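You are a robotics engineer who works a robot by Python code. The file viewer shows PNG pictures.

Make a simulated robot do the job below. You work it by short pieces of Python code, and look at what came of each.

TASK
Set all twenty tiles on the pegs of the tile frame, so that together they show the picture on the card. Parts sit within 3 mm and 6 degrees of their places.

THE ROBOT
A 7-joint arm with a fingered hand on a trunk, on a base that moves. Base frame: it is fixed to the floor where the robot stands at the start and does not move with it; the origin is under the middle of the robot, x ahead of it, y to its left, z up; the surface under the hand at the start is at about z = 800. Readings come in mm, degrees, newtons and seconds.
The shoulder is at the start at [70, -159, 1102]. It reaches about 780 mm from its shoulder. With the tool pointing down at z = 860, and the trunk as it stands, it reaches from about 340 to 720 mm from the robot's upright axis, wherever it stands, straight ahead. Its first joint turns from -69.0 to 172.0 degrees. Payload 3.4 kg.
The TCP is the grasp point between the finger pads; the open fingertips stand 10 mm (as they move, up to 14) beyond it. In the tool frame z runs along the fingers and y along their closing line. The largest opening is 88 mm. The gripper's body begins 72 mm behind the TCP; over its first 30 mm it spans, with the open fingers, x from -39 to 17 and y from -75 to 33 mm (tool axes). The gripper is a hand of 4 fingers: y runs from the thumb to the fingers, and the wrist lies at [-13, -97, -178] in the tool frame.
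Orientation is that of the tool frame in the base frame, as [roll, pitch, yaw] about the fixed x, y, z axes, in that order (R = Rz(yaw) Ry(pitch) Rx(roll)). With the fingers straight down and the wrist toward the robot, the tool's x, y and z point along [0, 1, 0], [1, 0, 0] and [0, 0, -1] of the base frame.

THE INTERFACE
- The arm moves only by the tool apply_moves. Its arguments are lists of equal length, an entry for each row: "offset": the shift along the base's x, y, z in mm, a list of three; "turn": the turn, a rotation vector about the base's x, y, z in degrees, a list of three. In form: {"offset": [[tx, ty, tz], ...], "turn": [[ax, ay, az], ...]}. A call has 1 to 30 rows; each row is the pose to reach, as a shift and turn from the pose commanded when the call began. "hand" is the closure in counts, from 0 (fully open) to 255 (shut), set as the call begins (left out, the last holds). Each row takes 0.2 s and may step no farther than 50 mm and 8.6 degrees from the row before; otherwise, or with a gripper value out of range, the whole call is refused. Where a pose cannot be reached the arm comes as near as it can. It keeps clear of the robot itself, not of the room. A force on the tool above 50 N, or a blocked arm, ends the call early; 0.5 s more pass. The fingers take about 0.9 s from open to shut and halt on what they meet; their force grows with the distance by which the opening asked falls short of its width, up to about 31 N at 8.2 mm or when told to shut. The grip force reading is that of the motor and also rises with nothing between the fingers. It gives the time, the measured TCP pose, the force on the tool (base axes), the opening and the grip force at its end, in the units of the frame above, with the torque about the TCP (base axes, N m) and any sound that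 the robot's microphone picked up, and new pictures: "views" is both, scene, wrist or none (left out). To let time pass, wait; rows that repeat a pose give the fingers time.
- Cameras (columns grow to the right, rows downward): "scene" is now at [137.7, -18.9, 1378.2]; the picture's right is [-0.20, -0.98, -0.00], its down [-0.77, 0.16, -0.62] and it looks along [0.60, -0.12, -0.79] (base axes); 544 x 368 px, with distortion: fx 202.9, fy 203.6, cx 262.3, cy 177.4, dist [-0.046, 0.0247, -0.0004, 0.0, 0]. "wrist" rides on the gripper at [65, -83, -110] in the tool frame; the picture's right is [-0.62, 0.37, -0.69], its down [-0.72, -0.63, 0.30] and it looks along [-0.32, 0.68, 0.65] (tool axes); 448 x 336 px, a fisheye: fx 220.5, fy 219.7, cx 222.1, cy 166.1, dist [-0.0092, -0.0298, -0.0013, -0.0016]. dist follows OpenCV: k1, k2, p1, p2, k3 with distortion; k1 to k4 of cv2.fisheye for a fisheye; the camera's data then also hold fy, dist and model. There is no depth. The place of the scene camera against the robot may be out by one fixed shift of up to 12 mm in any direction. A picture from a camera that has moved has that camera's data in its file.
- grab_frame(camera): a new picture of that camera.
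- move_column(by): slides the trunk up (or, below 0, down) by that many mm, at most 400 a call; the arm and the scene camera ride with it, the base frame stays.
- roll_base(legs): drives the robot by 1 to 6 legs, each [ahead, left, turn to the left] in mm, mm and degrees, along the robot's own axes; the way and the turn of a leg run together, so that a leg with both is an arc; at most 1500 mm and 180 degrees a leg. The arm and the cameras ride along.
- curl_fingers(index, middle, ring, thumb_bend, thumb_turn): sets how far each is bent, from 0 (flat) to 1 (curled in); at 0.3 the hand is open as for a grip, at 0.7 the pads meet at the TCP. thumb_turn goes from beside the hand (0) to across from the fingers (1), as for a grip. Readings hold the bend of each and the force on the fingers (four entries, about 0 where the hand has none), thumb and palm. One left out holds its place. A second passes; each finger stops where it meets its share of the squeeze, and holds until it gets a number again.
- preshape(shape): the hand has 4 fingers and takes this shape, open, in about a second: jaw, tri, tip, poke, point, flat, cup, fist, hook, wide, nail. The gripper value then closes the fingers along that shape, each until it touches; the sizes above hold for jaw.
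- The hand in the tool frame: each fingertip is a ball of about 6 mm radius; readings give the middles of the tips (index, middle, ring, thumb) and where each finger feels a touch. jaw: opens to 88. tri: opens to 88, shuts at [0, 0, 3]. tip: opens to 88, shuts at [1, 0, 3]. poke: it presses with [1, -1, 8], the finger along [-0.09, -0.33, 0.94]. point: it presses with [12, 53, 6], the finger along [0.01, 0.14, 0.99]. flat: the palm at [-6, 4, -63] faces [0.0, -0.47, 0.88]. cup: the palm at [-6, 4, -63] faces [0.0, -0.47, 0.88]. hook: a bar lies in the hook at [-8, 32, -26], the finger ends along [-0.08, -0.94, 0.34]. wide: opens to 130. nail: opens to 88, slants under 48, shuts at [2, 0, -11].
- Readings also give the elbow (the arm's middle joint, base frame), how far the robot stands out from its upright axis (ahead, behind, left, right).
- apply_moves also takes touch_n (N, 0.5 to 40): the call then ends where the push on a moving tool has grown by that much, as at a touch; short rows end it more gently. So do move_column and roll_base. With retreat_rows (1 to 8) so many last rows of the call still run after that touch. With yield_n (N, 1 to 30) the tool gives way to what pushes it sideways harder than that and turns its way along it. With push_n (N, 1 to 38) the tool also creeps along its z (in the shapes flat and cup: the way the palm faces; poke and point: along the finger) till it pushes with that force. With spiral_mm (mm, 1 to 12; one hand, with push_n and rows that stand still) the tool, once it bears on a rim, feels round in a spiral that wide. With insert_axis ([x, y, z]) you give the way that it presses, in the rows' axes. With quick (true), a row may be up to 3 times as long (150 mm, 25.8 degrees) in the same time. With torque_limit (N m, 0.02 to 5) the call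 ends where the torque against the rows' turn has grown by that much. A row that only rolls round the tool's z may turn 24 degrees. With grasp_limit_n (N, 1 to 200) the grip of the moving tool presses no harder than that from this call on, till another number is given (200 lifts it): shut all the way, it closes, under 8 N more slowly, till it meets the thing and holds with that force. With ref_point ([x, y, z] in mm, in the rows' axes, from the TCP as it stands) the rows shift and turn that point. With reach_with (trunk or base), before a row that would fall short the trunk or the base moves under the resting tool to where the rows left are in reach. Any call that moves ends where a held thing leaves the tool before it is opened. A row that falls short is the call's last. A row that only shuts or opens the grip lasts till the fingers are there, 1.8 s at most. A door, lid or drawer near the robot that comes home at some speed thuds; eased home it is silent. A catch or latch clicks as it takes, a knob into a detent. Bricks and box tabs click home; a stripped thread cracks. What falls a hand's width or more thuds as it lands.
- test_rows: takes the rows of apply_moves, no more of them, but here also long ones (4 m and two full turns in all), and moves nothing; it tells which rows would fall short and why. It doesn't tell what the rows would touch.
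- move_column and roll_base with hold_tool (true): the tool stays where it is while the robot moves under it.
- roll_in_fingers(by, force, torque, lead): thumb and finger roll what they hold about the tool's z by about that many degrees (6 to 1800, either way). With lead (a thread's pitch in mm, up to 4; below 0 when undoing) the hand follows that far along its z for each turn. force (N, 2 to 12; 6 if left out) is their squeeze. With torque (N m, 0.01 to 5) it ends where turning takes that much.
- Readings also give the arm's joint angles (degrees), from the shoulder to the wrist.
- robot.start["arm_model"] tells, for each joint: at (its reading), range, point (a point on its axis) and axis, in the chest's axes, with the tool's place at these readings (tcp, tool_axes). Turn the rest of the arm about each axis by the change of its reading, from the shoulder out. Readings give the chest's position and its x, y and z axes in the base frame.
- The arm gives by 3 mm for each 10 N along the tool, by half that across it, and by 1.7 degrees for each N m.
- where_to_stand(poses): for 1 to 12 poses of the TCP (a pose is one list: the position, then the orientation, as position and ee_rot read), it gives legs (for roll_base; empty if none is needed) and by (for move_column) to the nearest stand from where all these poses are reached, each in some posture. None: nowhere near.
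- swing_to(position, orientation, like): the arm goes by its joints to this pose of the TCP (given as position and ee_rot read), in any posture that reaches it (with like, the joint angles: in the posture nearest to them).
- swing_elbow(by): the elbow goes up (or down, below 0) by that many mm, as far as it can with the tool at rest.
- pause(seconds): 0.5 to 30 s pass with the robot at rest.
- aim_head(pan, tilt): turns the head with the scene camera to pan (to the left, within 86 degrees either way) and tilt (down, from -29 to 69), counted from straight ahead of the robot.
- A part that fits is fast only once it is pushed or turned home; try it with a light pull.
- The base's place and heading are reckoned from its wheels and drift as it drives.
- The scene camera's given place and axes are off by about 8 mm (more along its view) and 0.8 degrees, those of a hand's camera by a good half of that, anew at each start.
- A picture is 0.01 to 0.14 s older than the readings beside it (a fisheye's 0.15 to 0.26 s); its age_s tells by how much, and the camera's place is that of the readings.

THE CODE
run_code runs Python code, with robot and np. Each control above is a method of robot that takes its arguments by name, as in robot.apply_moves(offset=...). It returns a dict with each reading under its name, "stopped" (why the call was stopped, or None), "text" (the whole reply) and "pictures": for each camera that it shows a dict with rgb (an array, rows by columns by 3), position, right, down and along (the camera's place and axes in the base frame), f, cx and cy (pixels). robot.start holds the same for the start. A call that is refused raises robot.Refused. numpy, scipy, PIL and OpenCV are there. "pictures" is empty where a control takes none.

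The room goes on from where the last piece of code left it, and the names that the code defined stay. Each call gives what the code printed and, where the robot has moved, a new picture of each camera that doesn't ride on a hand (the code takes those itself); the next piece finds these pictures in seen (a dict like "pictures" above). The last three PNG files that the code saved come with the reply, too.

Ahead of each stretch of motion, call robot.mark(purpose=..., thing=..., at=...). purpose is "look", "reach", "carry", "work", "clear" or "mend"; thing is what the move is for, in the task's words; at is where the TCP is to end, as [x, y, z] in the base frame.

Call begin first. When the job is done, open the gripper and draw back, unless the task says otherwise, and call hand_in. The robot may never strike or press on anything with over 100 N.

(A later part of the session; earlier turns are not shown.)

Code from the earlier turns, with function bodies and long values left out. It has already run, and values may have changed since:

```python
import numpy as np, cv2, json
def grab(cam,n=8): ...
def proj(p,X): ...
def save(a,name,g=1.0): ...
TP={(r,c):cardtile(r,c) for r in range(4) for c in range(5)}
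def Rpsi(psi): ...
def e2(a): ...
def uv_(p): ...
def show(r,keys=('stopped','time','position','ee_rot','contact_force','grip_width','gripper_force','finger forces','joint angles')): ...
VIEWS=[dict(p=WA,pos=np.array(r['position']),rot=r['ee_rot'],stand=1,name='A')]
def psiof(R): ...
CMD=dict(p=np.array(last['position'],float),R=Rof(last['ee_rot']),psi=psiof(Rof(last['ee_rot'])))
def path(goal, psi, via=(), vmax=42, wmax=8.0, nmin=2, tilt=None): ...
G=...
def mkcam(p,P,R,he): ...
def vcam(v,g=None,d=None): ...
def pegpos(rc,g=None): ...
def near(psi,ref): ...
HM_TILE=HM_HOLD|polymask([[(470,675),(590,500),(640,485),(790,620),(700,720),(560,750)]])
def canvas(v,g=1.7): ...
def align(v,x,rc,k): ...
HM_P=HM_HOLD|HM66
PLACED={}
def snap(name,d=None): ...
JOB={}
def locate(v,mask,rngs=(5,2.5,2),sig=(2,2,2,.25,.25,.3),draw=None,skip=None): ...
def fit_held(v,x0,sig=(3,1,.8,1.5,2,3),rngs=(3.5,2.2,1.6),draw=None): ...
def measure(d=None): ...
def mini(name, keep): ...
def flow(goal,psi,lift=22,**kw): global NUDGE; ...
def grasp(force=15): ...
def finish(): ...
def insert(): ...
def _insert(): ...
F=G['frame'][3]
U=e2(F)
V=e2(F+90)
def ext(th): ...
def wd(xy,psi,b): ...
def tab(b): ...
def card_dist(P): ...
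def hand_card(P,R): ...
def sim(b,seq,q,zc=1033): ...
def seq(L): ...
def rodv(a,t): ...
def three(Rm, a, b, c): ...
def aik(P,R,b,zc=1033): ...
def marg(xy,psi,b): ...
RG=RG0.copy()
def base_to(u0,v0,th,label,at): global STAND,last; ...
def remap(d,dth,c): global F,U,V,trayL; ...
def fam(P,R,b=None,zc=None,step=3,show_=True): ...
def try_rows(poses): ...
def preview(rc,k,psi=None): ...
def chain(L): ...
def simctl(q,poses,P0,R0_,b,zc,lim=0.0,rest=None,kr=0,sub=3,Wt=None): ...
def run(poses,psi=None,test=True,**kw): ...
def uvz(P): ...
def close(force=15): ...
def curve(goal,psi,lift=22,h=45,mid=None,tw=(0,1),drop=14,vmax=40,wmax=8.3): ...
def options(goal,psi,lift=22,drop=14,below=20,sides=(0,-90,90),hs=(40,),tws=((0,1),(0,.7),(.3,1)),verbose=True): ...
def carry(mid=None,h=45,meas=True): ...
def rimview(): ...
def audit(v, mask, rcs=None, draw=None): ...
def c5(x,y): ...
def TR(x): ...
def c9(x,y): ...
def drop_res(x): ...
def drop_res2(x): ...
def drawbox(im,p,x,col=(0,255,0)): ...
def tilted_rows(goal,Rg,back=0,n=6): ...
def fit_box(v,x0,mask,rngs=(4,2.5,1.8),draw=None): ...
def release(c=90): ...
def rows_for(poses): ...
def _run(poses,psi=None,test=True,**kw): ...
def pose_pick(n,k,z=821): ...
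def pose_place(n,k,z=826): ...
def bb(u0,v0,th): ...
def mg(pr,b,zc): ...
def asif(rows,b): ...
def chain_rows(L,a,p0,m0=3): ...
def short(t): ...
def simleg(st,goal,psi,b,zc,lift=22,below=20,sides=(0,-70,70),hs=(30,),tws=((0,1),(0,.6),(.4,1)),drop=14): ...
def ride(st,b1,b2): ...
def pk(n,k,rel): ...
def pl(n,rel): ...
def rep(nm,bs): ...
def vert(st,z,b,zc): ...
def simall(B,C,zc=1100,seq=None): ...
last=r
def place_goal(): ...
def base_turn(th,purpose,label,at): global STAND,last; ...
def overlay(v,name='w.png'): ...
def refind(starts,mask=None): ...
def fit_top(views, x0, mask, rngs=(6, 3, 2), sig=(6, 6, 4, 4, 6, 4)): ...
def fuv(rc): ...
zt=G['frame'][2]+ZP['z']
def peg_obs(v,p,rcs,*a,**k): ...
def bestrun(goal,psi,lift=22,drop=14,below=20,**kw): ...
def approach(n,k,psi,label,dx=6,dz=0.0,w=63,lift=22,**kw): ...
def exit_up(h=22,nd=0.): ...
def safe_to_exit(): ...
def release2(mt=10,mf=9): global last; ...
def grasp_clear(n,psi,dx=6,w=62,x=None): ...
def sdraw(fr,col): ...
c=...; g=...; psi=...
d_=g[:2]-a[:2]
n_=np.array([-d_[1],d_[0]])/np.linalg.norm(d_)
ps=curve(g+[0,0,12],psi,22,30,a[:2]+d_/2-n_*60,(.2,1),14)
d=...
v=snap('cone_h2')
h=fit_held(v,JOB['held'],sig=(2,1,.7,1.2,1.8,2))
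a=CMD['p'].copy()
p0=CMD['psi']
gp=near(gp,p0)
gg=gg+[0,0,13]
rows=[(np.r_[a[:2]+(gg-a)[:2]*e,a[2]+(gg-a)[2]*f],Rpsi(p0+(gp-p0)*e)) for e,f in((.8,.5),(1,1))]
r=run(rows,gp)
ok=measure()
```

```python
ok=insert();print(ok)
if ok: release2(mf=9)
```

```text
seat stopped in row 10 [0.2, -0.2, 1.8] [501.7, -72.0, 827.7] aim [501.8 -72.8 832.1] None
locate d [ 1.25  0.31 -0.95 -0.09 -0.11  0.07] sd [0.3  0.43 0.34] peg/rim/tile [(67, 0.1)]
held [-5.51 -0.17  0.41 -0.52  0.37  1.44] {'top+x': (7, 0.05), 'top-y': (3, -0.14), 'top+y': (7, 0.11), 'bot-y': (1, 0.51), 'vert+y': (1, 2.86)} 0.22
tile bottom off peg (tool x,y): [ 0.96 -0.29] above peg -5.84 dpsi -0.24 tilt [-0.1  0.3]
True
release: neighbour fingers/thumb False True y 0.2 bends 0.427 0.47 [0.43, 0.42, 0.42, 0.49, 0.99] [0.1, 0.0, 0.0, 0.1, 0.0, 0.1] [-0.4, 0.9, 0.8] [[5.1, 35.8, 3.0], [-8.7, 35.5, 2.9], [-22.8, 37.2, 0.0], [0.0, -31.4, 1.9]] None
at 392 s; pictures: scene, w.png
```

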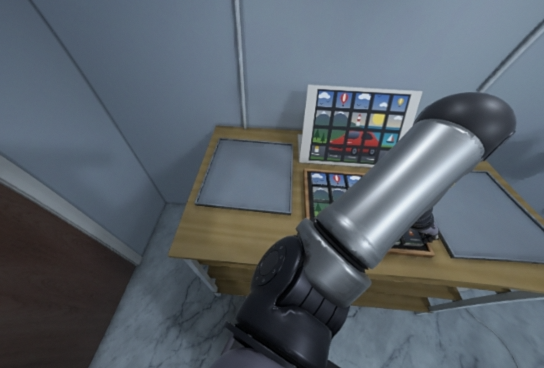

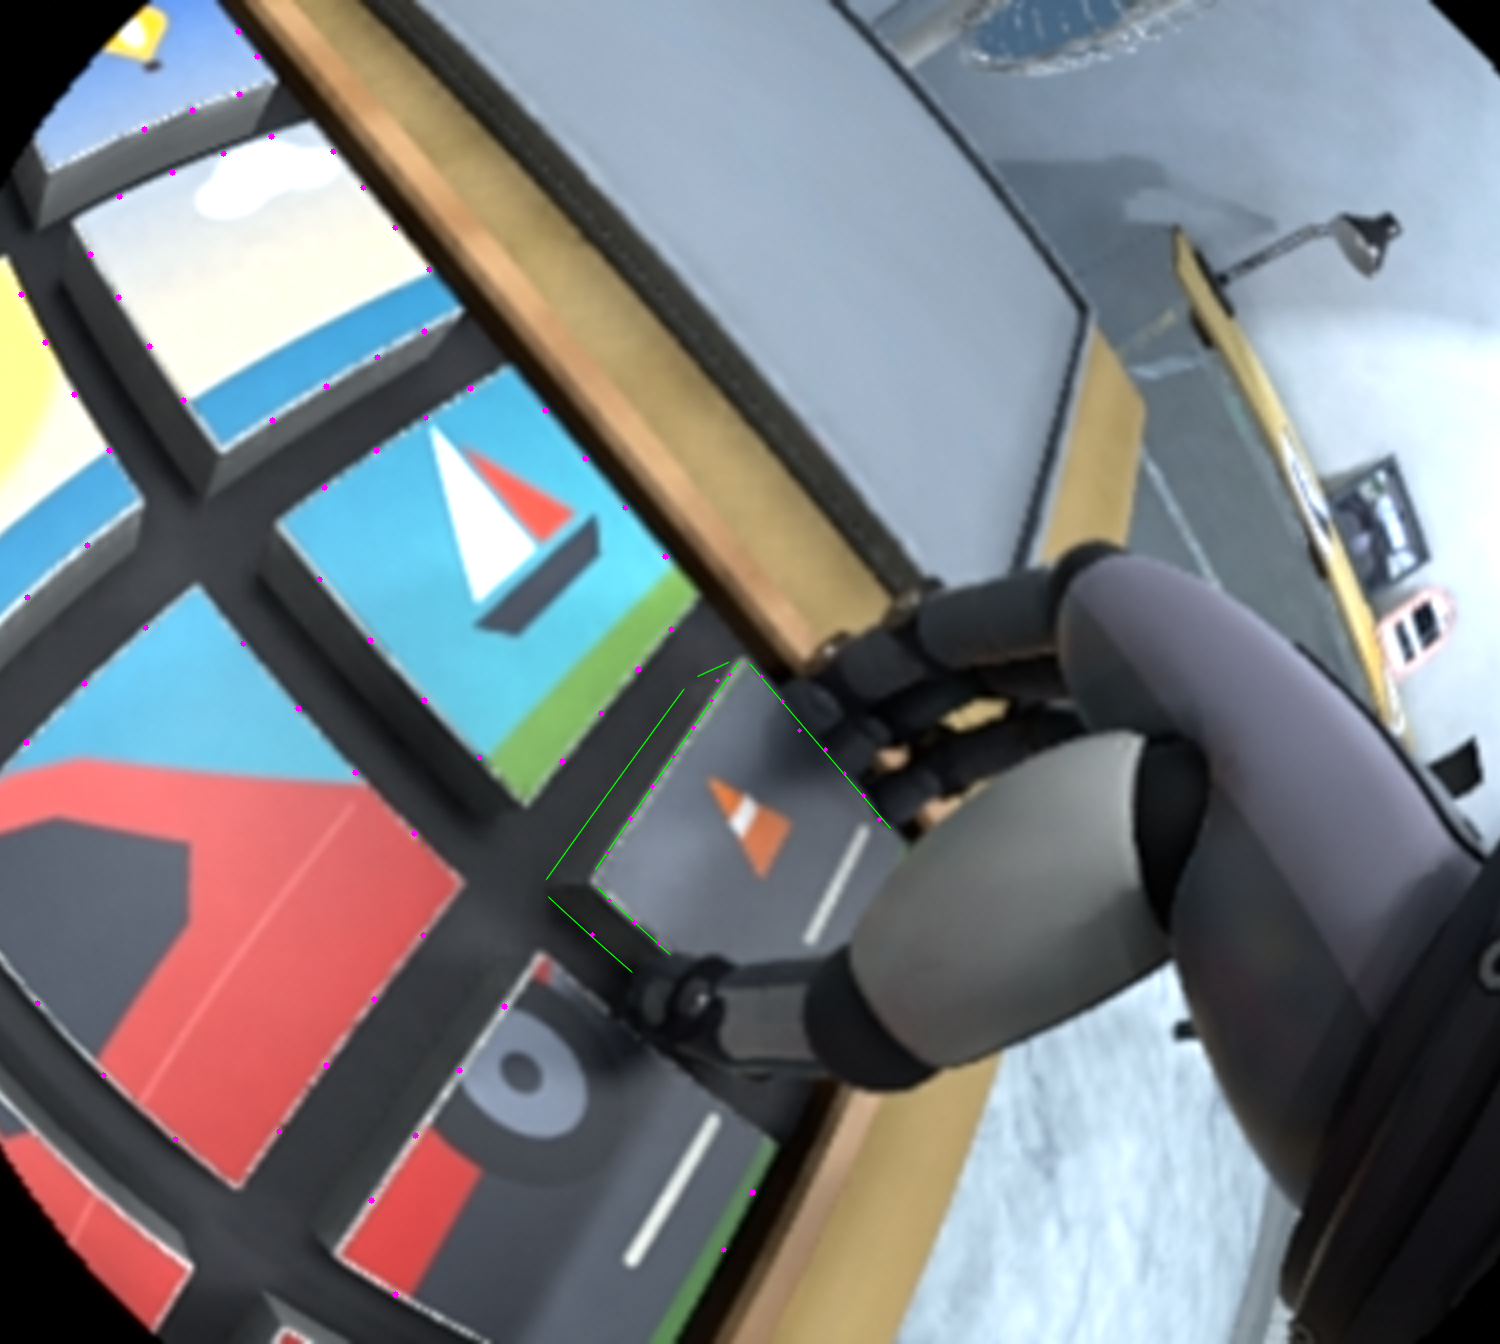

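```python
print(exit_up(nd=-.6))
```

```text
{'stopped': None, 'time': 393.3, 'position': [502.3, -72.3, 848.3], 'contact_force': [1.4, 0.5, -0.3], 'grip_width': 54.8, 'finger forces': [0.0, 0.2, 0.1, 0.0, 0.0, 0.0]}
locate d [ 1.4   1.44 -1.94 -0.27 -0.29  0.07] sd [0.29 0.38 0.34] peg/rim/tile [(18, 0.17), (82, 0.15)]
{(3, 3): (-0.7, 5.9, -2.5, 0.7), (1, 4): (-0.6, -0.1, 0.1, 0.13), (2, 3): (0.5, 0.4, 0.1, 0.15), (2, 4): (0.6, -0.1, 0.2, 0.12), (3, 4): (1.4, 0.3, 0.2, 0.13)}
True
at 393 s; pictures: scene, w.png
```

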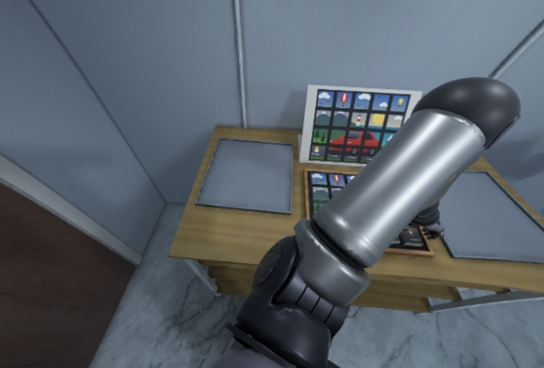

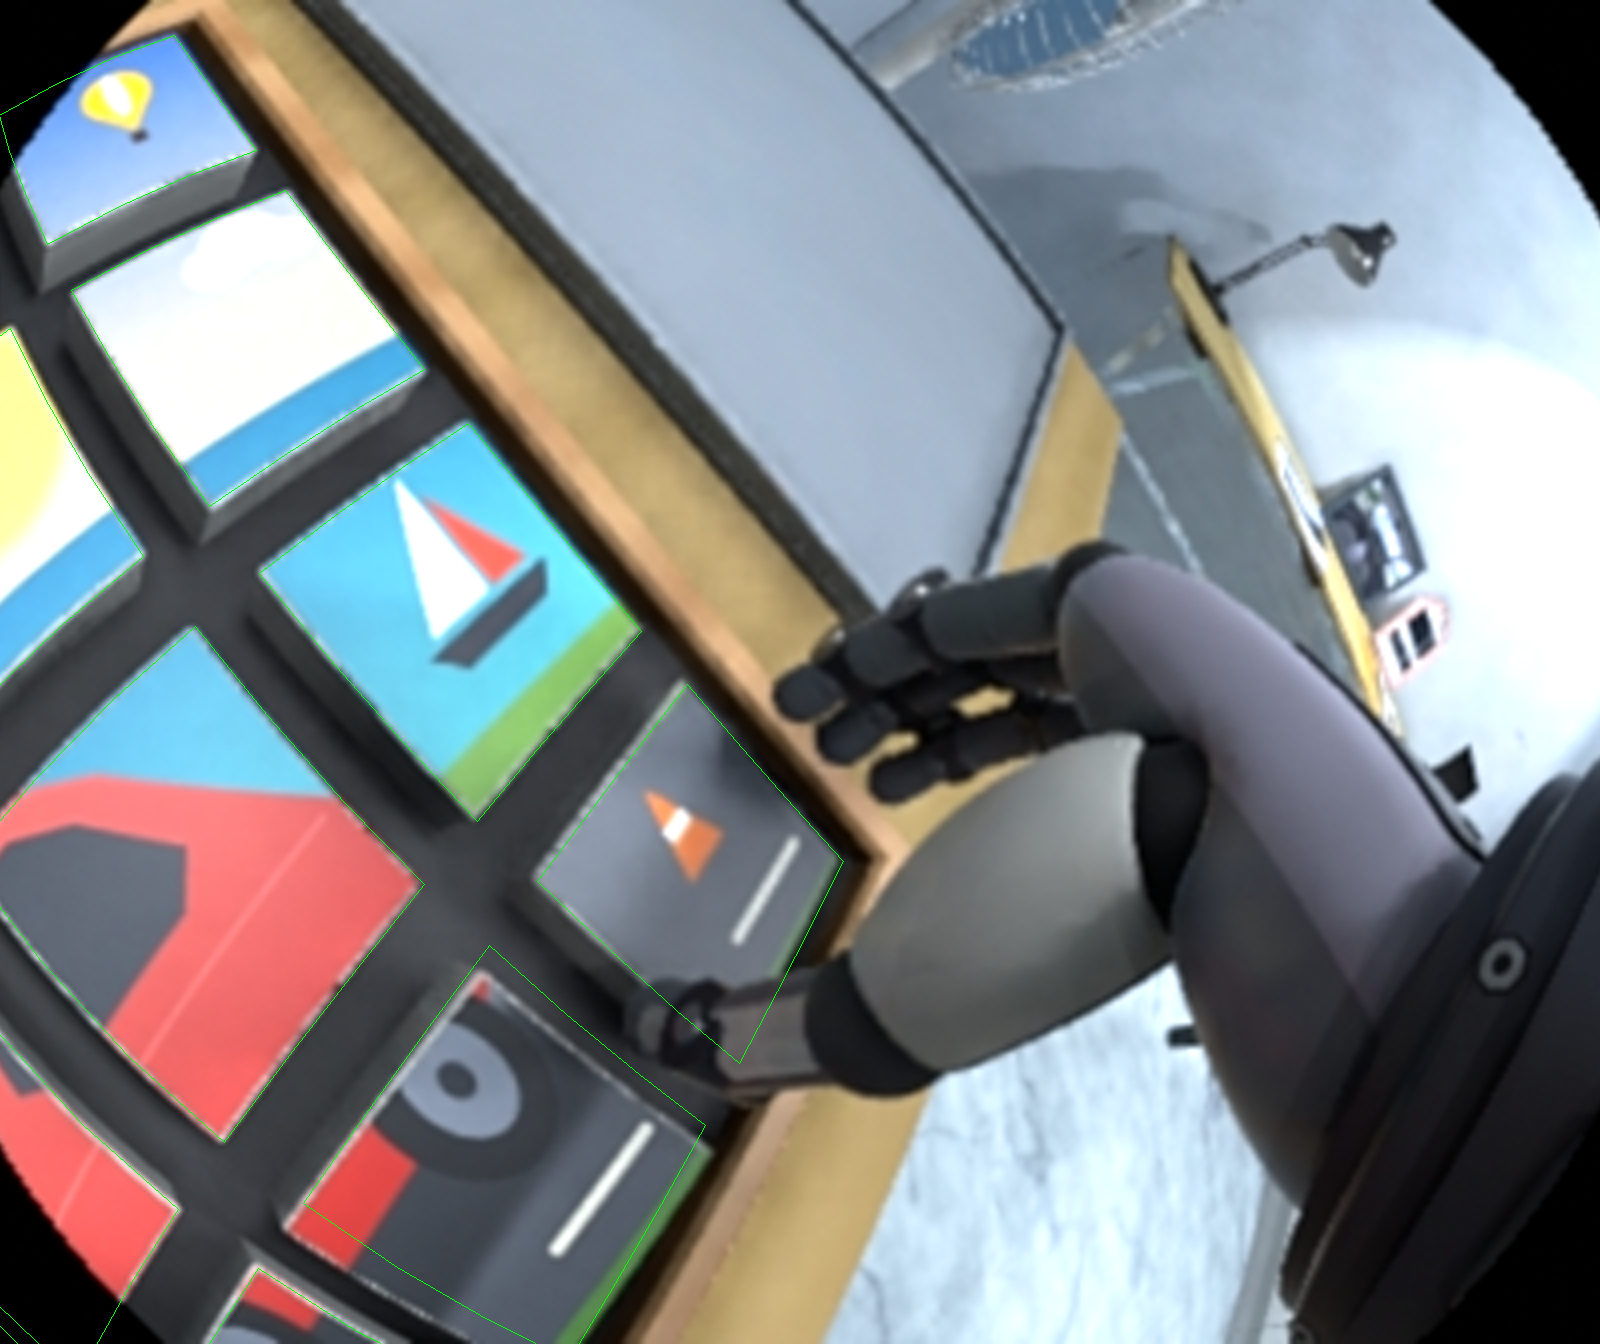

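```python
v=VIEWS[-1];PLACED.pop((3,3));HIDE={(3,3)};locate(v,HM_P)
x,n_,e_,_=fit_top([(v,G['frame'],HM_P)],np.r_[fuv((3,3))+[0,5.5],zt+3.5,0,0,-8],None,rngs=(4,3,2));xB=x-np.r_[fuv((3,3)),zt,0,0,0];print(xB.round(1),n_,e_)
Rm=TR(np.r_[0,0,0,x[3:]]);print('right edge dz',(Rm@[-26.8,0,0])[2].round(1))
im=canvas(v);drawbox(im,vcam(v),np.r_[G['frame'][:2]+U*x[0]+V*x[1],x[2],F+x[3],x[4],x[5]]);save(im[800:,250:1000],'w.png')
cB=pegpos((3,3))+U*xB[0]+V*xB[1];psB=CMD['psi'];gB=np.r_[cB+2*e2(psB+90)-12*e2(psB),849.]
a=CMD['p'].copy();rowsB=[(a+(gB-a)*f+[0,0,7*np.sin(np.pi*f)],CMD['R']) for f in(.12,.4,.7,.92,1)]
print(short(try_rows(rowsB+[(gB-[0,0,14],CMD['R'])])),simctl(last['joint angles'],rowsB+[(gB-[0,0,14],CMD['R'])],CMD['p'],CMD['R'],c,last['chest position'][2],lim=.02)[-1].round(0))
```

```text
locate d [ 1.31  1.63 -1.49 -0.15 -0.19  0.02] sd [0.32 0.37 0.36] peg/rim/tile [(18, 0.14), (76, 0.09)]
[ 0.5  5.9  3.7  0.9 -0.7 -8.6] [22] 0.07517792409435937
right edge dz 4.0
OK [  30.  138.   57.  120. -123.  -34.  160.  481.  170. 1293.]
at 393 s; pictures: scene, w.png
```

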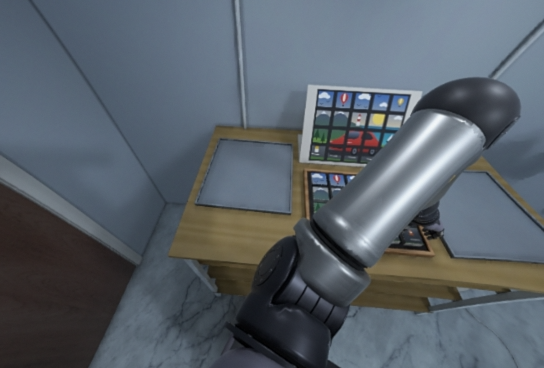

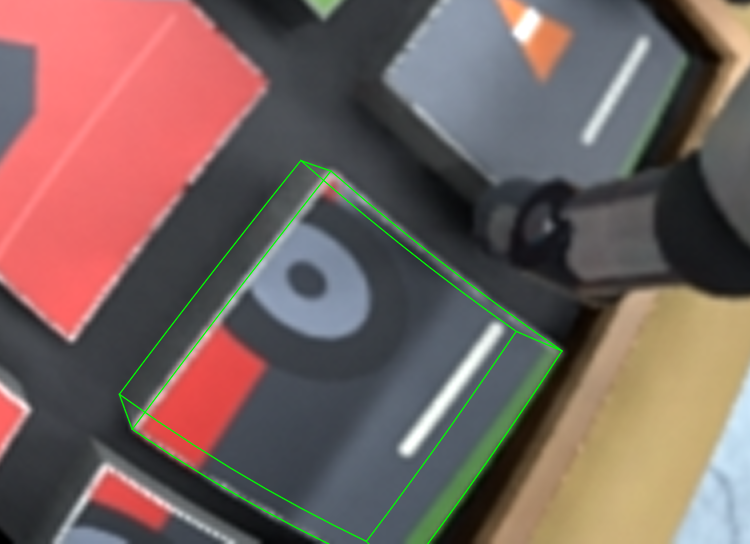

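```python
robot.mark(purpose='mend',thing='right wheel tile',at=[*gB[:2],839.])
rowsB=[(a+(gB-a)*f+[0,0,z],CMD['R']) for f,z in((.06,6),(.32,11),(.66,11),(.92,6),(1,0))]
r=run(rowsB,psB,hand=230);show(r,('stopped','time','position','fingertips','finger forces','contact_force','joint angles'))
if not r['stopped']:
    r=run([(gB+[0,0,z],CMD['R']) for z in(-3,-6,-8.5,-10.5,-12.5,-14.5)],touch_n=2.5,test=False);show(r,('stopped','time','position','finger forces','touch','contact_force'))
    if r['stopped'] and 836<r['position'][2]<844:
        a=CMD['p'].copy();r=run([(a+np.r_[e2(psB)*s_,0],CMD['R']) for s_ in(0,0,1.5,3,4.5,6,7.5)],push_n=3,test=False);show(r,('stopped','time','position','finger forces','touch','contact_force','sound'))
    v=snap('wR2');locate(v,HM_TILE);im=canvas(v);drawbox(im,vcam(v),np.r_[pegpos((3,3)),zt,F,0,0]);save(im[500:1200,400:1200],'w.png')
```

```text
{'stopped': None, 'time': 394.9, 'position': [525.9, 10.2, 847.0], 'fingertips': [[4.5, 7.5, 1.9], [-8.6, 8.5, 2.0], [-23.8, 10.2, 0.8], [1.0, -6.6, 1.3]], 'finger forces': [0.1, 0.0, 0.1, 0.0, 0.0, 0.0], 'contact_force': [-0.4, -0.2, -0.3], 'joint angles': [25.0, 139.0, 58.8, 120.4, -120.8, -30.7, 158.5]}
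{'stopped': "stopped in row 5: the force on the tool changed by as much as was asked; the commanded pose now lies on the row's line, as far along as the tool got", 'time': 396.4, 'position': [526.5, 9.9, 841.1], 'finger forces': [0.6, 0.1, 0.0, 0.1, 0.1, 0.0], 'touch': [[8.6, 9.5, 10.3], None, None, None], 'contact_force': [-1.3, -0.1, -0.1]}
{'stopped': None, 'time': 398.3, 'position': [522.0, 3.2, 838.0], 'finger forces': [1.3, 0.0, 0.1, 0.0, 0.0, 0.0], 'touch': [[8.1, 10.1, 10.0], None, None, None], 'contact_force': [-0.4, 0.3, 0.8], 'sound': None}
locate d [ 1.81  1.21 -1.08 -0.06 -0.08  0.  ] sd [0.24 0.31 0.3 ] peg/rim/tile [(2, 2.42), (125, 0.11)]
at 398 s; pictures: scene, w.png
```

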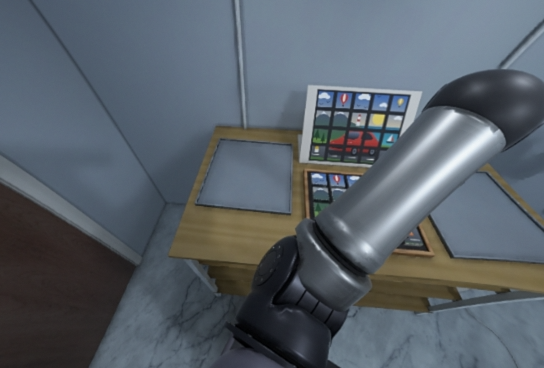

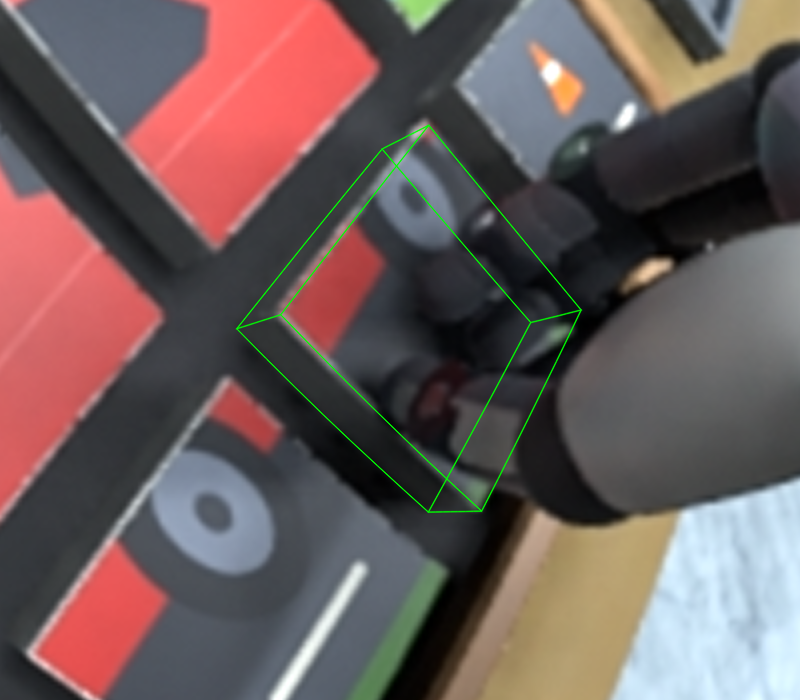

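```python
PLACED[(3,3)]='wheelR';HIDE=set()
robot.mark(purpose='clear',thing='right wheel tile',at=(CMD['p']+[0,0,18]).tolist())
a=CMD['p'].copy();r=run([(a+[0,0,z],CMD['R']) for z in(6,18)]);show(r,('stopped','time','position','finger forces','joint angles'))
v=snap('wR3');locate(v,HM_TILE);print(audit(v,HM_TILE))
for rc in[(3,3),(3,2),(2,3),(3,4)]:
    x,n_,e_,_=fit_top([(v,G['frame'],HM_P)],np.r_[fuv(rc),zt,0,0,0],None,rngs=(3,2));print(rc,(x-np.r_[fuv(rc),zt,0,0,0]).round(1),n_,round(e_,2))
def vis(P,R):
    p=mkcam(v['p'],P,R,G['he']);s=''
    for r_ in range(4):
        for c_ in range(5):
            q=proj(p,np.array([np.r_[pegpos((r_,c_))+e2(F+45+90*i)*34,zt] for i in range(4)]));ins=(q[:,0]>3)&(q[:,0]<444)&(q[:,1]>3)&(q[:,1]<332)&(np.hypot(q[:,0]-222,q[:,1]-166)<222)
            s+=str(sum(bool(i) and not HM_P[int(y_),int(x_)] for i,(x_,y_) in zip(ins,np.clip(q,0,[447,335]))))
        s+=' '
    return s
print(HM_P.dtype,HM_P.shape,HM_P[200,330],HM_P[100,100])
for u_,v_,z_,ps_ in[(470,150,980,-90),(440,110,980,-60),(430,100,980,-30),(420,90,980,0),(430,60,990,10),(440,170,990,-45)]:
    P_=np.r_[U*u_+V*v_,z_];rows=path(P_,F+ps_,via=[CMD['p']+[0,0,60]]);o=simctl(last['joint angles'],rows,CMD['p'],CMD['R'],c,last['chest position'][2],lim=.02)
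    print((u_,v_,z_,ps_),len(rows),short(try_rows(rows)),o[-1,:7].round(0),uvz(o[-1,7:]).round(0),vis(P_,Rpsi(F+ps_)))
```

```text
{'stopped': None, 'time': 399.2, 'position': [523.6, 3.1, 855.4], 'finger forces': [0.0, 0.1, 0.0, 0.1, 0.0, 0.0], 'joint angles': [24.3, 140.2, 58.3, 119.8, -119.1, -29.2, 155.8]}
locate d [ 0.85  0.76 -4.96 -0.11 -0.1  -0.04] sd [0.25 0.31 0.32] peg/rim/tile [(2, 2.45), (135, 0.16)]
{(0, 4): (-0.3, 0.1, 0.2, 0.11), (0, 3): (-1.0, -0.4, 0.2, 0.07), (1, 3): (0.2, -0.6, 0.2, 0.2), (1, 2): (-0.4, -0.4, -0.2, 0.05), (3, 2): (0.4, 0.3, 0.3, 0.17), (1, 4): (-0.7, -0.4, -0.3, 0.13), (2, 2): (-0.2, 0.7, 0.2, 0.16), (2, 3): (0.4, 0.7, 0.1, 0.09), (2, 4): (0.4, -0.3, 0.4, 0.15)}
(3, 3) [ 1.   0.4 -0.1  0.4 -0.3 -0.6] [22] 0.17
(3, 2) [ 0.8  0.3  1.1  0.3 -0.9  0.3] [26] 0.08
(2, 3) [ 0.4  0.7  0.1  0.3 -0.6 -0. ] [32] 0.05
(3, 4) [ 1.9  0.   2.6  2.2 -0.4 -5.9] [14] 0.13
bool (336, 448) True False
(470, 150, 980, -90) 5 OK [ -0. 147.  58. 124. -61. -12.  99.] [ 409.  413. 1356.] 00034 00344 01444 02444 
(440, 110, 980, -60) 6 row 3, 4, 5, 6 (row 3: joint 2, 7 at its end ; short by 14.0 mm and 3. [  20.  147.   42.  124. -164.    0.  151.] [ 374.  338. 1338.] 00244 00344 00444 00444 
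(430, 100, 980, -30) 9 row 4, 5, 6, 7, 8, 9 (row 4: joint 2, 7 at its end ; short by 16.0 mm  [ 15. 147.  24. 111. -95.  46.  69.] [ 374.  354. 1349.] 24444 04444 03444 02444 
(420, 90, 980, 0) 13 row 4, 5, 6, 7, 8, 9, 10, 11, 12, 13 (row 4: joint 2, 7 at its end ; s [  27.  145.   15.   96. -110.   65.   56.] [ 359.  313. 1324.] 44444 44444 44444 44444 
(430, 60, 990, 10) 14 row 4, 5, 6, 7, 8, 9, 10, 11, 12, 13, 14 (row 4: joint 2, 5, 7 at its  [  35.  145.   11.   80. -118.   73.   59.] [ 350.  287. 1302.] 44444 44444 44444 44444 
(440, 170, 990, -45) 7 row 3, 4, 5, 6, 7 (row 3: joint 2, 7 at its end ; short by 7.0 mm and  [  11.  147.   41.  134. -132.   11.  104.] [ 387.  370. 1351.] 24444 24444 24444 24444
at 399 s; pictures: scene
```

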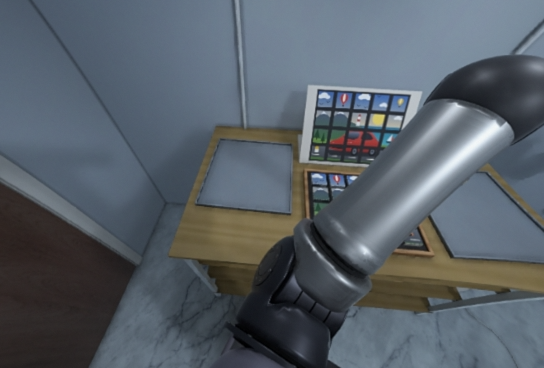

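```python
res=[]
for u_ in(480,520,560):
    for v_ in(40,90,140):
        for z_ in(950,985):
            for ps_ in(-75,-55,-35,-15):
                P_=np.r_[U*u_+V*v_,z_];s_=vis(P_,Rpsi(F+ps_));sc=sum(int(ch) for ch in s_ if ch!=' ')
                if sc<68: continue
                rows=path(P_,F+ps_,via=[np.r_[(CMD['p'][:2]+P_[:2])/2,915]]);o=simctl(last['joint angles'],rows,CMD['p'],CMD['R'],c,last['chest position'][2],lim=.02,sub=2)
                m=np.minimum(o[:,:7]-RG[:,0],RG[:,1]-o[:,:7]).min();res.append((sc,round(m),(u_,v_,z_,ps_),len(rows),s_,o[-1,:7].round(0),rows))
res.sort(key=lambda r_:-(min(r_[1],5)*2+r_[0]-r_[3]*.3))
for r_ in res[:10]: print(r_[:6],short(try_rows(r_[6]))[:40])
```

```text
(76, 0, (480, 140, 985, -15), 11, '44444 44444 34444 14444 ', array([ 10., 147.,  34., 112., -99.,  48.,  65.])) row 4, 5, 6, 7, 8, 9, 10, 11 (row 4: joi
(75, 0, (480, 140, 950, -15), 11, '44444 44444 34444 14443 ', array([  20.,  147.,   35.,  112., -100.,   39.,   60.])) row 4, 5, 6, 7, 8, 9, 10, 11 (row 4: joi
(75, 0, (520, 140, 985, -15), 11, '44444 44444 34444 13444 ', array([  17.,  147.,   42.,  108., -110.,   36.,   75.])) row 5, 6, 7, 8, 9, 10, 11 (row 5: joint 
(71, 0, (480, 90, 985, -15), 11, '44444 34444 14444 03444 ', array([  21.,  147.,   28.,   99., -108.,   48.,   72.])) row 4, 5, 6, 7, 8, 9, 10, 11 (row 4: joi
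(71, 0, (520, 140, 950, -15), 11, '44444 34444 24444 03443 ', array([  32.,  147.,   46.,  111., -127.,   20.,   78.])) row 5, 6, 7, 8, 9, 10, 11 (row 5: joint 
(69, 0, (560, 140, 985, -15), 11, '44444 34444 14444 01444 ', array([  26.,  147.,   51.,  104., -133.,   24.,   94.])) row 5, 6, 7, 8, 9, 10, 11 (row 5: joint 
(68, 0, (480, 140, 985, -35), 9, '24444 24444 14444 03444 ', array([  23.,  147.,   45.,  123., -138.,   12.,  103.])) row 4, 5, 6, 7, 8, 9 (row 4: joint 2, 7 
(68, 0, (480, 90, 950, -15), 11, '34444 24444 14444 02444 ', array([  28.,  147.,   29.,   99., -108.,   42.,   68.])) row 4, 5, 6, 7, 8, 9, 10, 11 (row 4: joi
at 399 s; pictures: scene
```

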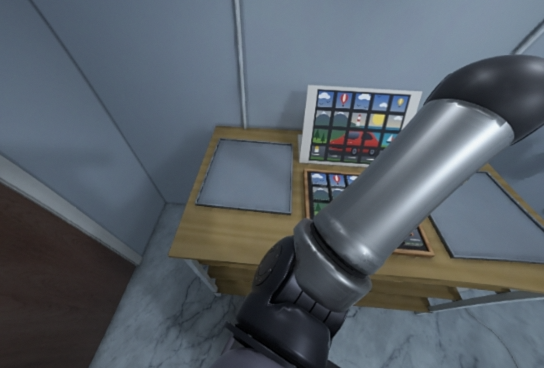

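```python
res=[]
for u_ in(490,540,590):
    for v_ in(170,220,270,320):
        for z_ in(960,1000):
            for ps_ in(-90,-75):
                P_=np.r_[U*u_+V*v_,z_];s_=vis(P_,Rpsi(F+ps_));sc=sum(int(ch) for ch in s_ if ch!=' ')
                if sc<50: continue
                rows=path(P_,F+ps_,via=[np.r_[(CMD['p'][:2]*3+P_[:2])/4,930]]);o=simctl(last['joint angles'],rows,CMD['p'],CMD['R'],c,last['chest position'][2],lim=.02,sub=2)
                m=np.minimum(o[:,:7]-RG[:,0],RG[:,1]-o[:,:7]).min();res.append((sc,round(m),(u_,v_,z_,ps_),len(rows),s_,o[-1,:7].round(0),rows))
res.sort(key=lambda r_:-(min(r_[1],5)*2+r_[0]-r_[3]*.3))
for r_ in res[:16]: print(r_[:5],r_[5].astype(int).tolist(),short(try_rows(r_[6]))[:40])
```

```text
(79, 0, (540, 270, 1000, -75), 6, '34444 44444 44444 44444 ') [-9, 147, 82, 138, -54, -21, 94] row 4, 5, 6 (row 4: joint 2, 7 at its en
(79, 0, (490, 320, 1000, -90), 7, '34444 44444 44444 44444 ') [-5, 147, 92, 144, -55, -37, 115] row 4, 5, 6, 7 (row 4: joint 2 at its en
(79, 0, (490, 320, 1000, -75), 7, '44444 44444 44444 44443 ') [-66, 147, 79, 144, -93, 42, 156] row 3, 4, 5, 6, 7 (row 3: joint 2, 7 at 
(79, 0, (540, 320, 1000, -90), 7, '44444 44444 44444 44443 ') [15, 147, 99, 136, -71, -56, 128] row 4, 5, 6, 7 (row 4: joint 1, 2, 7 at 
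(78, 0, (490, 320, 960, -90), 7, '24444 44444 44444 44444 ') [-3, 147, 93, 144, -74, -34, 138] row 4, 5, 6, 7 (row 4: joint 2 at its en
(78, 0, (540, 320, 1000, -75), 7, '44444 44444 44444 44442 ') [7, 147, 95, 144, -64, -42, 106] row 4, 5, 6, 7 (row 4: joint 2, 7 at its
(77, 0, (490, 270, 1000, -75), 6, '24444 34444 44444 44444 ') [-53, 147, 74, 143, -95, 31, 148] row 3, 4, 5, 6 (row 3: joint 2, 7 at its
(77, 0, (540, 270, 1000, -90), 6, '24444 44444 44444 44443 ') [-5, 147, 86, 132, -56, -34, 111] row 4, 5, 6 (row 4: joint 1, 2, 7 at its
(77, 0, (490, 320, 960, -75), 7, '44444 44444 44444 44432 ') [-19, 147, 89, 144, -107, -11, 160] row 4, 5, 6, 7 (row 4: joint 2, 7 at its
(76, 0, (490, 270, 960, -75), 6, '24444 34444 44444 44443 ') [-16, 147, 77, 144, -120, -7, 163] row 4, 5, 6 (row 4: joint 2, 7 at its en
(75, 0, (540, 320, 960, -90), 7, '34444 44444 44444 43432 ') [8, 147, 97, 134, -77, -47, 139] row 4, 5, 6, 7 (row 4: joint 2 at its en
(75, 0, (590, 320, 1000, -90), 8, '44444 44444 44444 43341 ') [16, 147, 102, 121, -73, -61, 129] row 4, 5, 6, 7, 8 (row 4: joint 2 at its
(74, 0, (490, 270, 1000, -90), 6, '03444 34444 44444 44444 ') [-15, 147, 79, 143, -39, -28, 90] row 4, 5, 6 (row 4: joint 1, 2 at its en
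(74, 0, (590, 270, 1000, -90), 7, '34444 44444 44444 34242 ') [5, 147, 91, 118, -63, -45, 117] row 4, 5, 6, 7 (row 4: joint 2 at its en
(74, 0, (590, 270, 1000, -75), 7, '44444 44444 44444 34223 ') [-1, 147, 87, 124, -63, -29, 105] row 5, 6, 7 (row 5: joint 1, 2 at its en
(73, 0, (490, 270, 960, -90), 6, '03444 24444 44444 44444 ') [-13, 147, 82, 140, -69, -19, 127] row 5, 6 (row 5: joint 1, 2 at its end ;
at 399 s; pictures: scene
```

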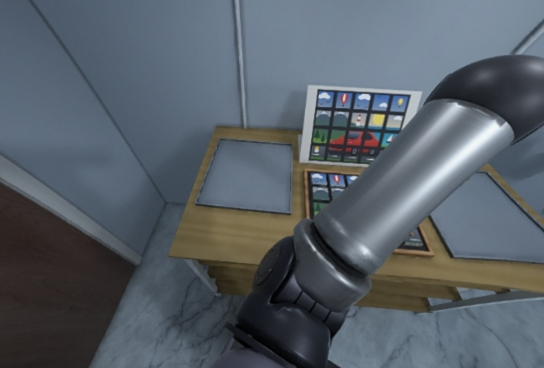

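```python
res=[]
for u_ in(460,490,520):
    for v_ in(150,180,210):
        for z_ in(960,990,1020):
            P_=np.r_[U*u_+V*v_,z_];s_=vis(P_,CMD['R']);sc=sum(int(ch) for ch in s_ if ch!=' ')
            rows=path(P_,CMD['psi'],via=[np.r_[(CMD['p'][:2]*3+P_[:2])/4,930]],vmax=30);t=short(try_rows(rows))
            if t=='OK':
                o=simctl(last['joint angles'],rows,CMD['p'],CMD['R'],c,last['chest position'][2],lim=.02,sub=2);res.append((sc,(u_,v_,z_),s_,o[-1,:7].round(0).tolist(),uvz(o[-1,7:]).round(0),rows))
res.sort(key=lambda r_:-r_[0])
for r_ in res[:10]: print(r_[:5])
print(last['trunk travel left (down, up)'],uv_(c),uvz(seen['scene']['position']))
```

```text
(67, (520, 210, 1020), '02444 14444 24444 24444 ', [-11.0, 147.0, 71.0, 127.0, -36.0, -21.0, 80.0], array([ 429.,  455., 1353.]))
(66, (520, 210, 990), '01444 14444 24444 24444 ', [-7.0, 147.0, 73.0, 127.0, -55.0, -19.0, 100.0], array([ 424.,  441., 1354.]))
(64, (490, 210, 1020), '01444 03444 24444 24444 ', [-13.0, 147.0, 67.0, 133.0, -31.0, -18.0, 72.0], array([ 431.,  462., 1352.]))
(63, (520, 210, 960), '01444 03444 24444 14444 ', [-4.0, 147.0, 73.0, 126.0, -72.0, -19.0, 119.0], array([ 420.,  430., 1355.]))
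(62, (490, 210, 960), '01344 03444 14444 24444 ', [-9.0, 147.0, 70.0, 131.0, -76.0, -10.0, 124.0], array([ 427.,  450., 1354.]))
(62, (490, 210, 990), '01344 03444 14444 24444 ', [-9.0, 147.0, 69.0, 132.0, -54.0, -14.0, 98.0], array([ 426.,  449., 1354.]))
(61, (460, 210, 1020), '00344 03444 14444 24444 ', [-15.0, 147.0, 62.0, 138.0, -26.0, -16.0, 63.0], array([ 432.,  466., 1352.]))
(61, (520, 180, 1020), '01344 03444 14444 14444 ', [-6.0, 147.0, 67.0, 121.0, -38.0, -21.0, 79.0], array([ 421.,  437., 1355.]))
(60, (460, 210, 990), '00344 02444 14444 24444 ', [-11.0, 147.0, 64.0, 138.0, -57.0, -10.0, 97.0], array([ 427.,  452., 1354.]))
(58, (490, 180, 1020), '00344 02444 03444 24444 ', [-8.0, 147.0, 63.0, 127.0, -35.0, -17.0, 73.0], array([ 423.,  442., 1355.]))
[-757.0, 83.0] [ 80.78859829 492.99713223] [ 191.86334845  542.96272717 1413.2       ]
at 399 s; pictures: scene
```

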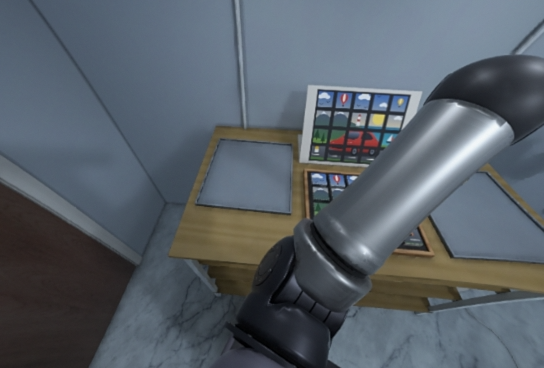

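```python
P_=np.r_[U*515+V*195,990];rows=path(P_,CMD['psi'],via=[np.r_[(CMD['p'][:2]*3+P_[:2])/4,930]],vmax=30)
robot.mark(purpose='clear',thing='tile frame',at=P_.tolist())
r=run(rows,CMD['psi'],hand=0);show(r)
v=snap('final');d,sd=locate(v,HM_P,rngs=(6,3,2),sig=(3,3,4,.3,.3,.3));o=audit(v,HM_P)
for rc in sorted(o): print(rc,o[rc])
overlay(v)
```

```text
{'stopped': None, 'time': 402.3, 'position': [552.7, 16.9, 991.1], 'ee_rot': [-179.5, 0.2, -16.2], 'contact_force': [-0.5, -0.8, -0.2], 'grip_width': 84.7, 'gripper_force': 0.0, 'finger forces': [0.0, 0.0, 0.0, 0.0, 0.0, 0.0], 'joint angles': [-47.7, 143.3, 71.6, 122.8, -108.3, 29.1, 170.7]}
locate d [ 1.05  2.43 -1.79 -0.09 -0.08  0.03] sd [0.54 0.52 0.42] peg/rim/tile [(18, 0.27), (246, 0.23)]
(0, 2) (-0.1, 0.2, 0.2, 0.13)
(0, 3) (-0.8, -0.2, 0.2, 0.11)
(0, 4) (-0.1, 0.1, 0.1, 0.09)
(1, 1) (-0.2, -0.8, 0.4, 0.19)
(1, 2) (-0.9, -0.2, -0.4, 0.25)
(1, 3) (-0.0, -0.3, -0.0, 0.15)
(1, 4) (-0.9, -0.1, -0.2, 0.19)
(2, 1) (0.2, 0.4, -0.0, 0.3)
(2, 2) (-0.3, 1.1, 0.3, 0.14)
(2, 3) (0.5, 1.0, 0.6, 0.13)
(2, 4) (0.4, -0.1, 0.0, 0.15)
(3, 1) (-0.0, -0.0, 0.5, 0.32)
(3, 2) (0.5, 0.3, 1.0, 0.36)
(3, 3) (1.0, 0.8, 0.2, 0.21)
(3, 4) (0.7, 0.3, 0.1, 0.29)
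at 402 s; pictures: scene, w.png
```

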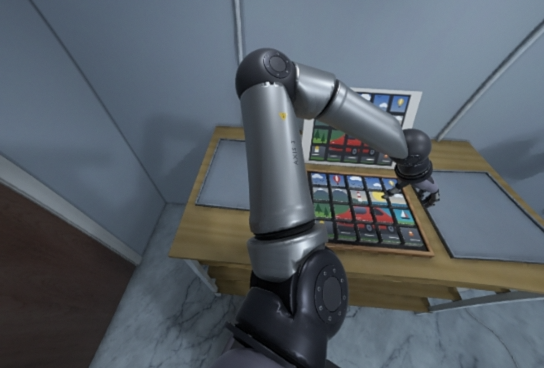

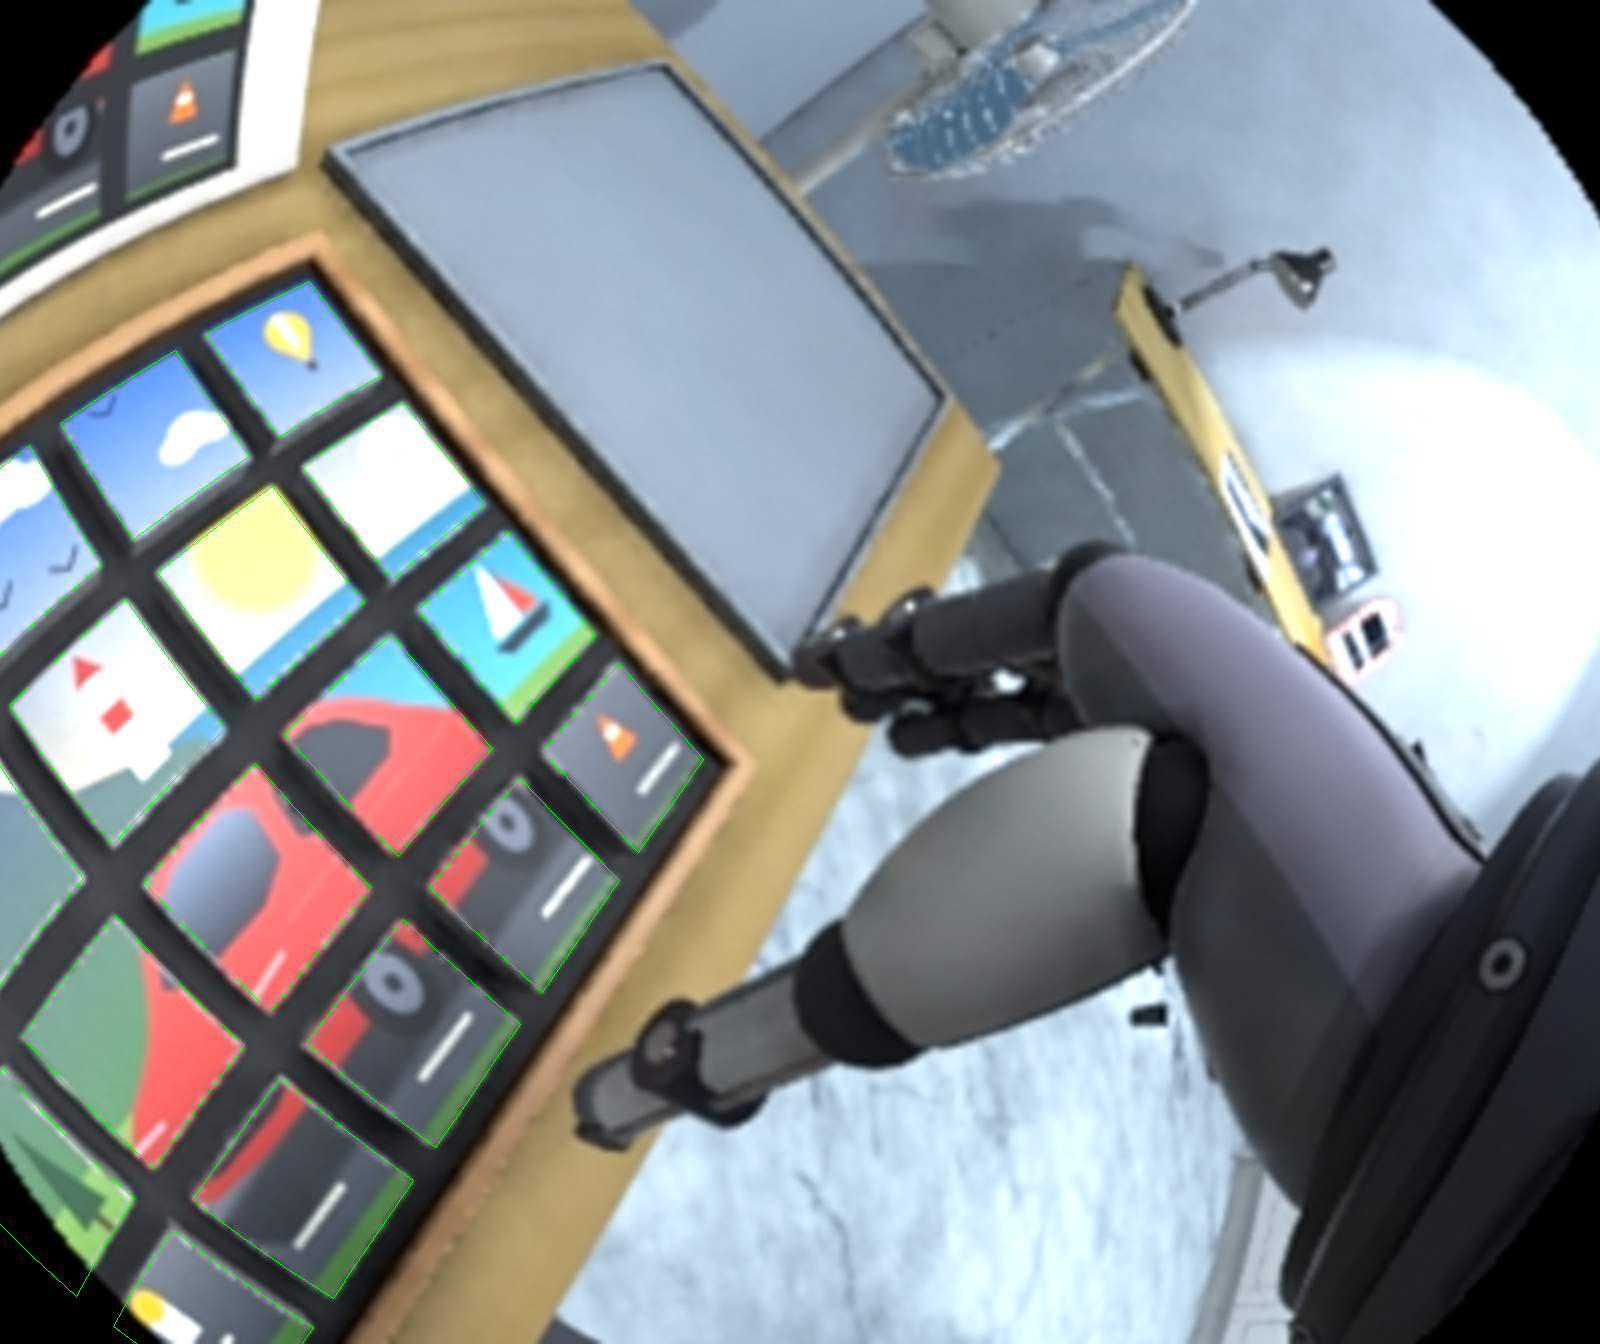

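```python
frC=np.array([640.89,28.52,816.49,-18.1]);byname={w['name']:w for w in VIEWS}
def patch(w,fr,rc,n=130):
    p=vcam(w);a=fr[3];t=(np.arange(n)+.5)/n*53.6-26.8;A,B_=np.meshgrid(-t,-t,indexing='ij');o=fuv(rc)
    X=fr[:2]+(o[0]+A)[...,None]*e2(a)+(o[1]+B_)[...,None]*e2(a+90);uv=proj(p,np.concatenate([X,np.full((n,n,1),zt)],-1)).astype(np.float32)
    im=cv2.remap(p['rgb'].astype(np.float32),uv[...,0],uv[...,1],cv2.INTER_CUBIC);return np.clip(im*1.45,0,255)
ex=[w for w in VIEWS if w['name']=='exit'];print([w['pos'].round(0).tolist() for w in ex])
src={(0,0):(byname['B1'],frC),(1,0):(byname['C1'],frC),(2,0):(byname['mB3'],frC),(3,0):(byname['C1'],frC),(0,1):(byname['C1'],frC),(1,1):(byname['C1'],frC),(0,2):(ex[3],frC),(1,2):(ex[3],frC),(1,4):(ex[3],frC),(1,3):(ex[3],frC)}
t0_=next(iter(TP.values()));print(type(t0_),getattr(t0_,'shape',None),getattr(t0_,'dtype',None),np.max(t0_))
M=np.zeros((4*140,10*140+30,3))
for r_ in range(4):
    for c_ in range(5):
        w,fr=src.get((r_,c_),(v,G['frame']));M[r_*140:r_*140+130,c_*140:c_*140+130]=patch(w,fr,(r_,c_))
        T_=np.array(TP[(r_,c_)],np.float32);M[r_*140:r_*140+130,730+c_*140:730+c_*140+130]=np.clip(cv2.resize(T_,(130,130),interpolation=cv2.INTER_CUBIC)*1.3,0,255)
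save(M,'a.png')
s=grab('scene',10);save(cv2.resize(s['rgb'][80:270,290:450],None,fx=6,fy=6,interpolation=cv2.INTER_CUBIC),'s.png',1.25)
```

```text
[[779.0, 121.0, 846.0], [730.0, -18.0, 830.0], [730.0, -19.0, 898.0], [634.0, -109.0, 849.0], [605.0, 43.0, 851.0], [583.0, -22.0, 849.0], [561.0, -84.0, 852.0], [502.0, -72.0, 848.0]]
<class 'numpy.ndarray'> (56, 56, 3) float32 207.83163
at 402 s; pictures: a.png, s.png
```

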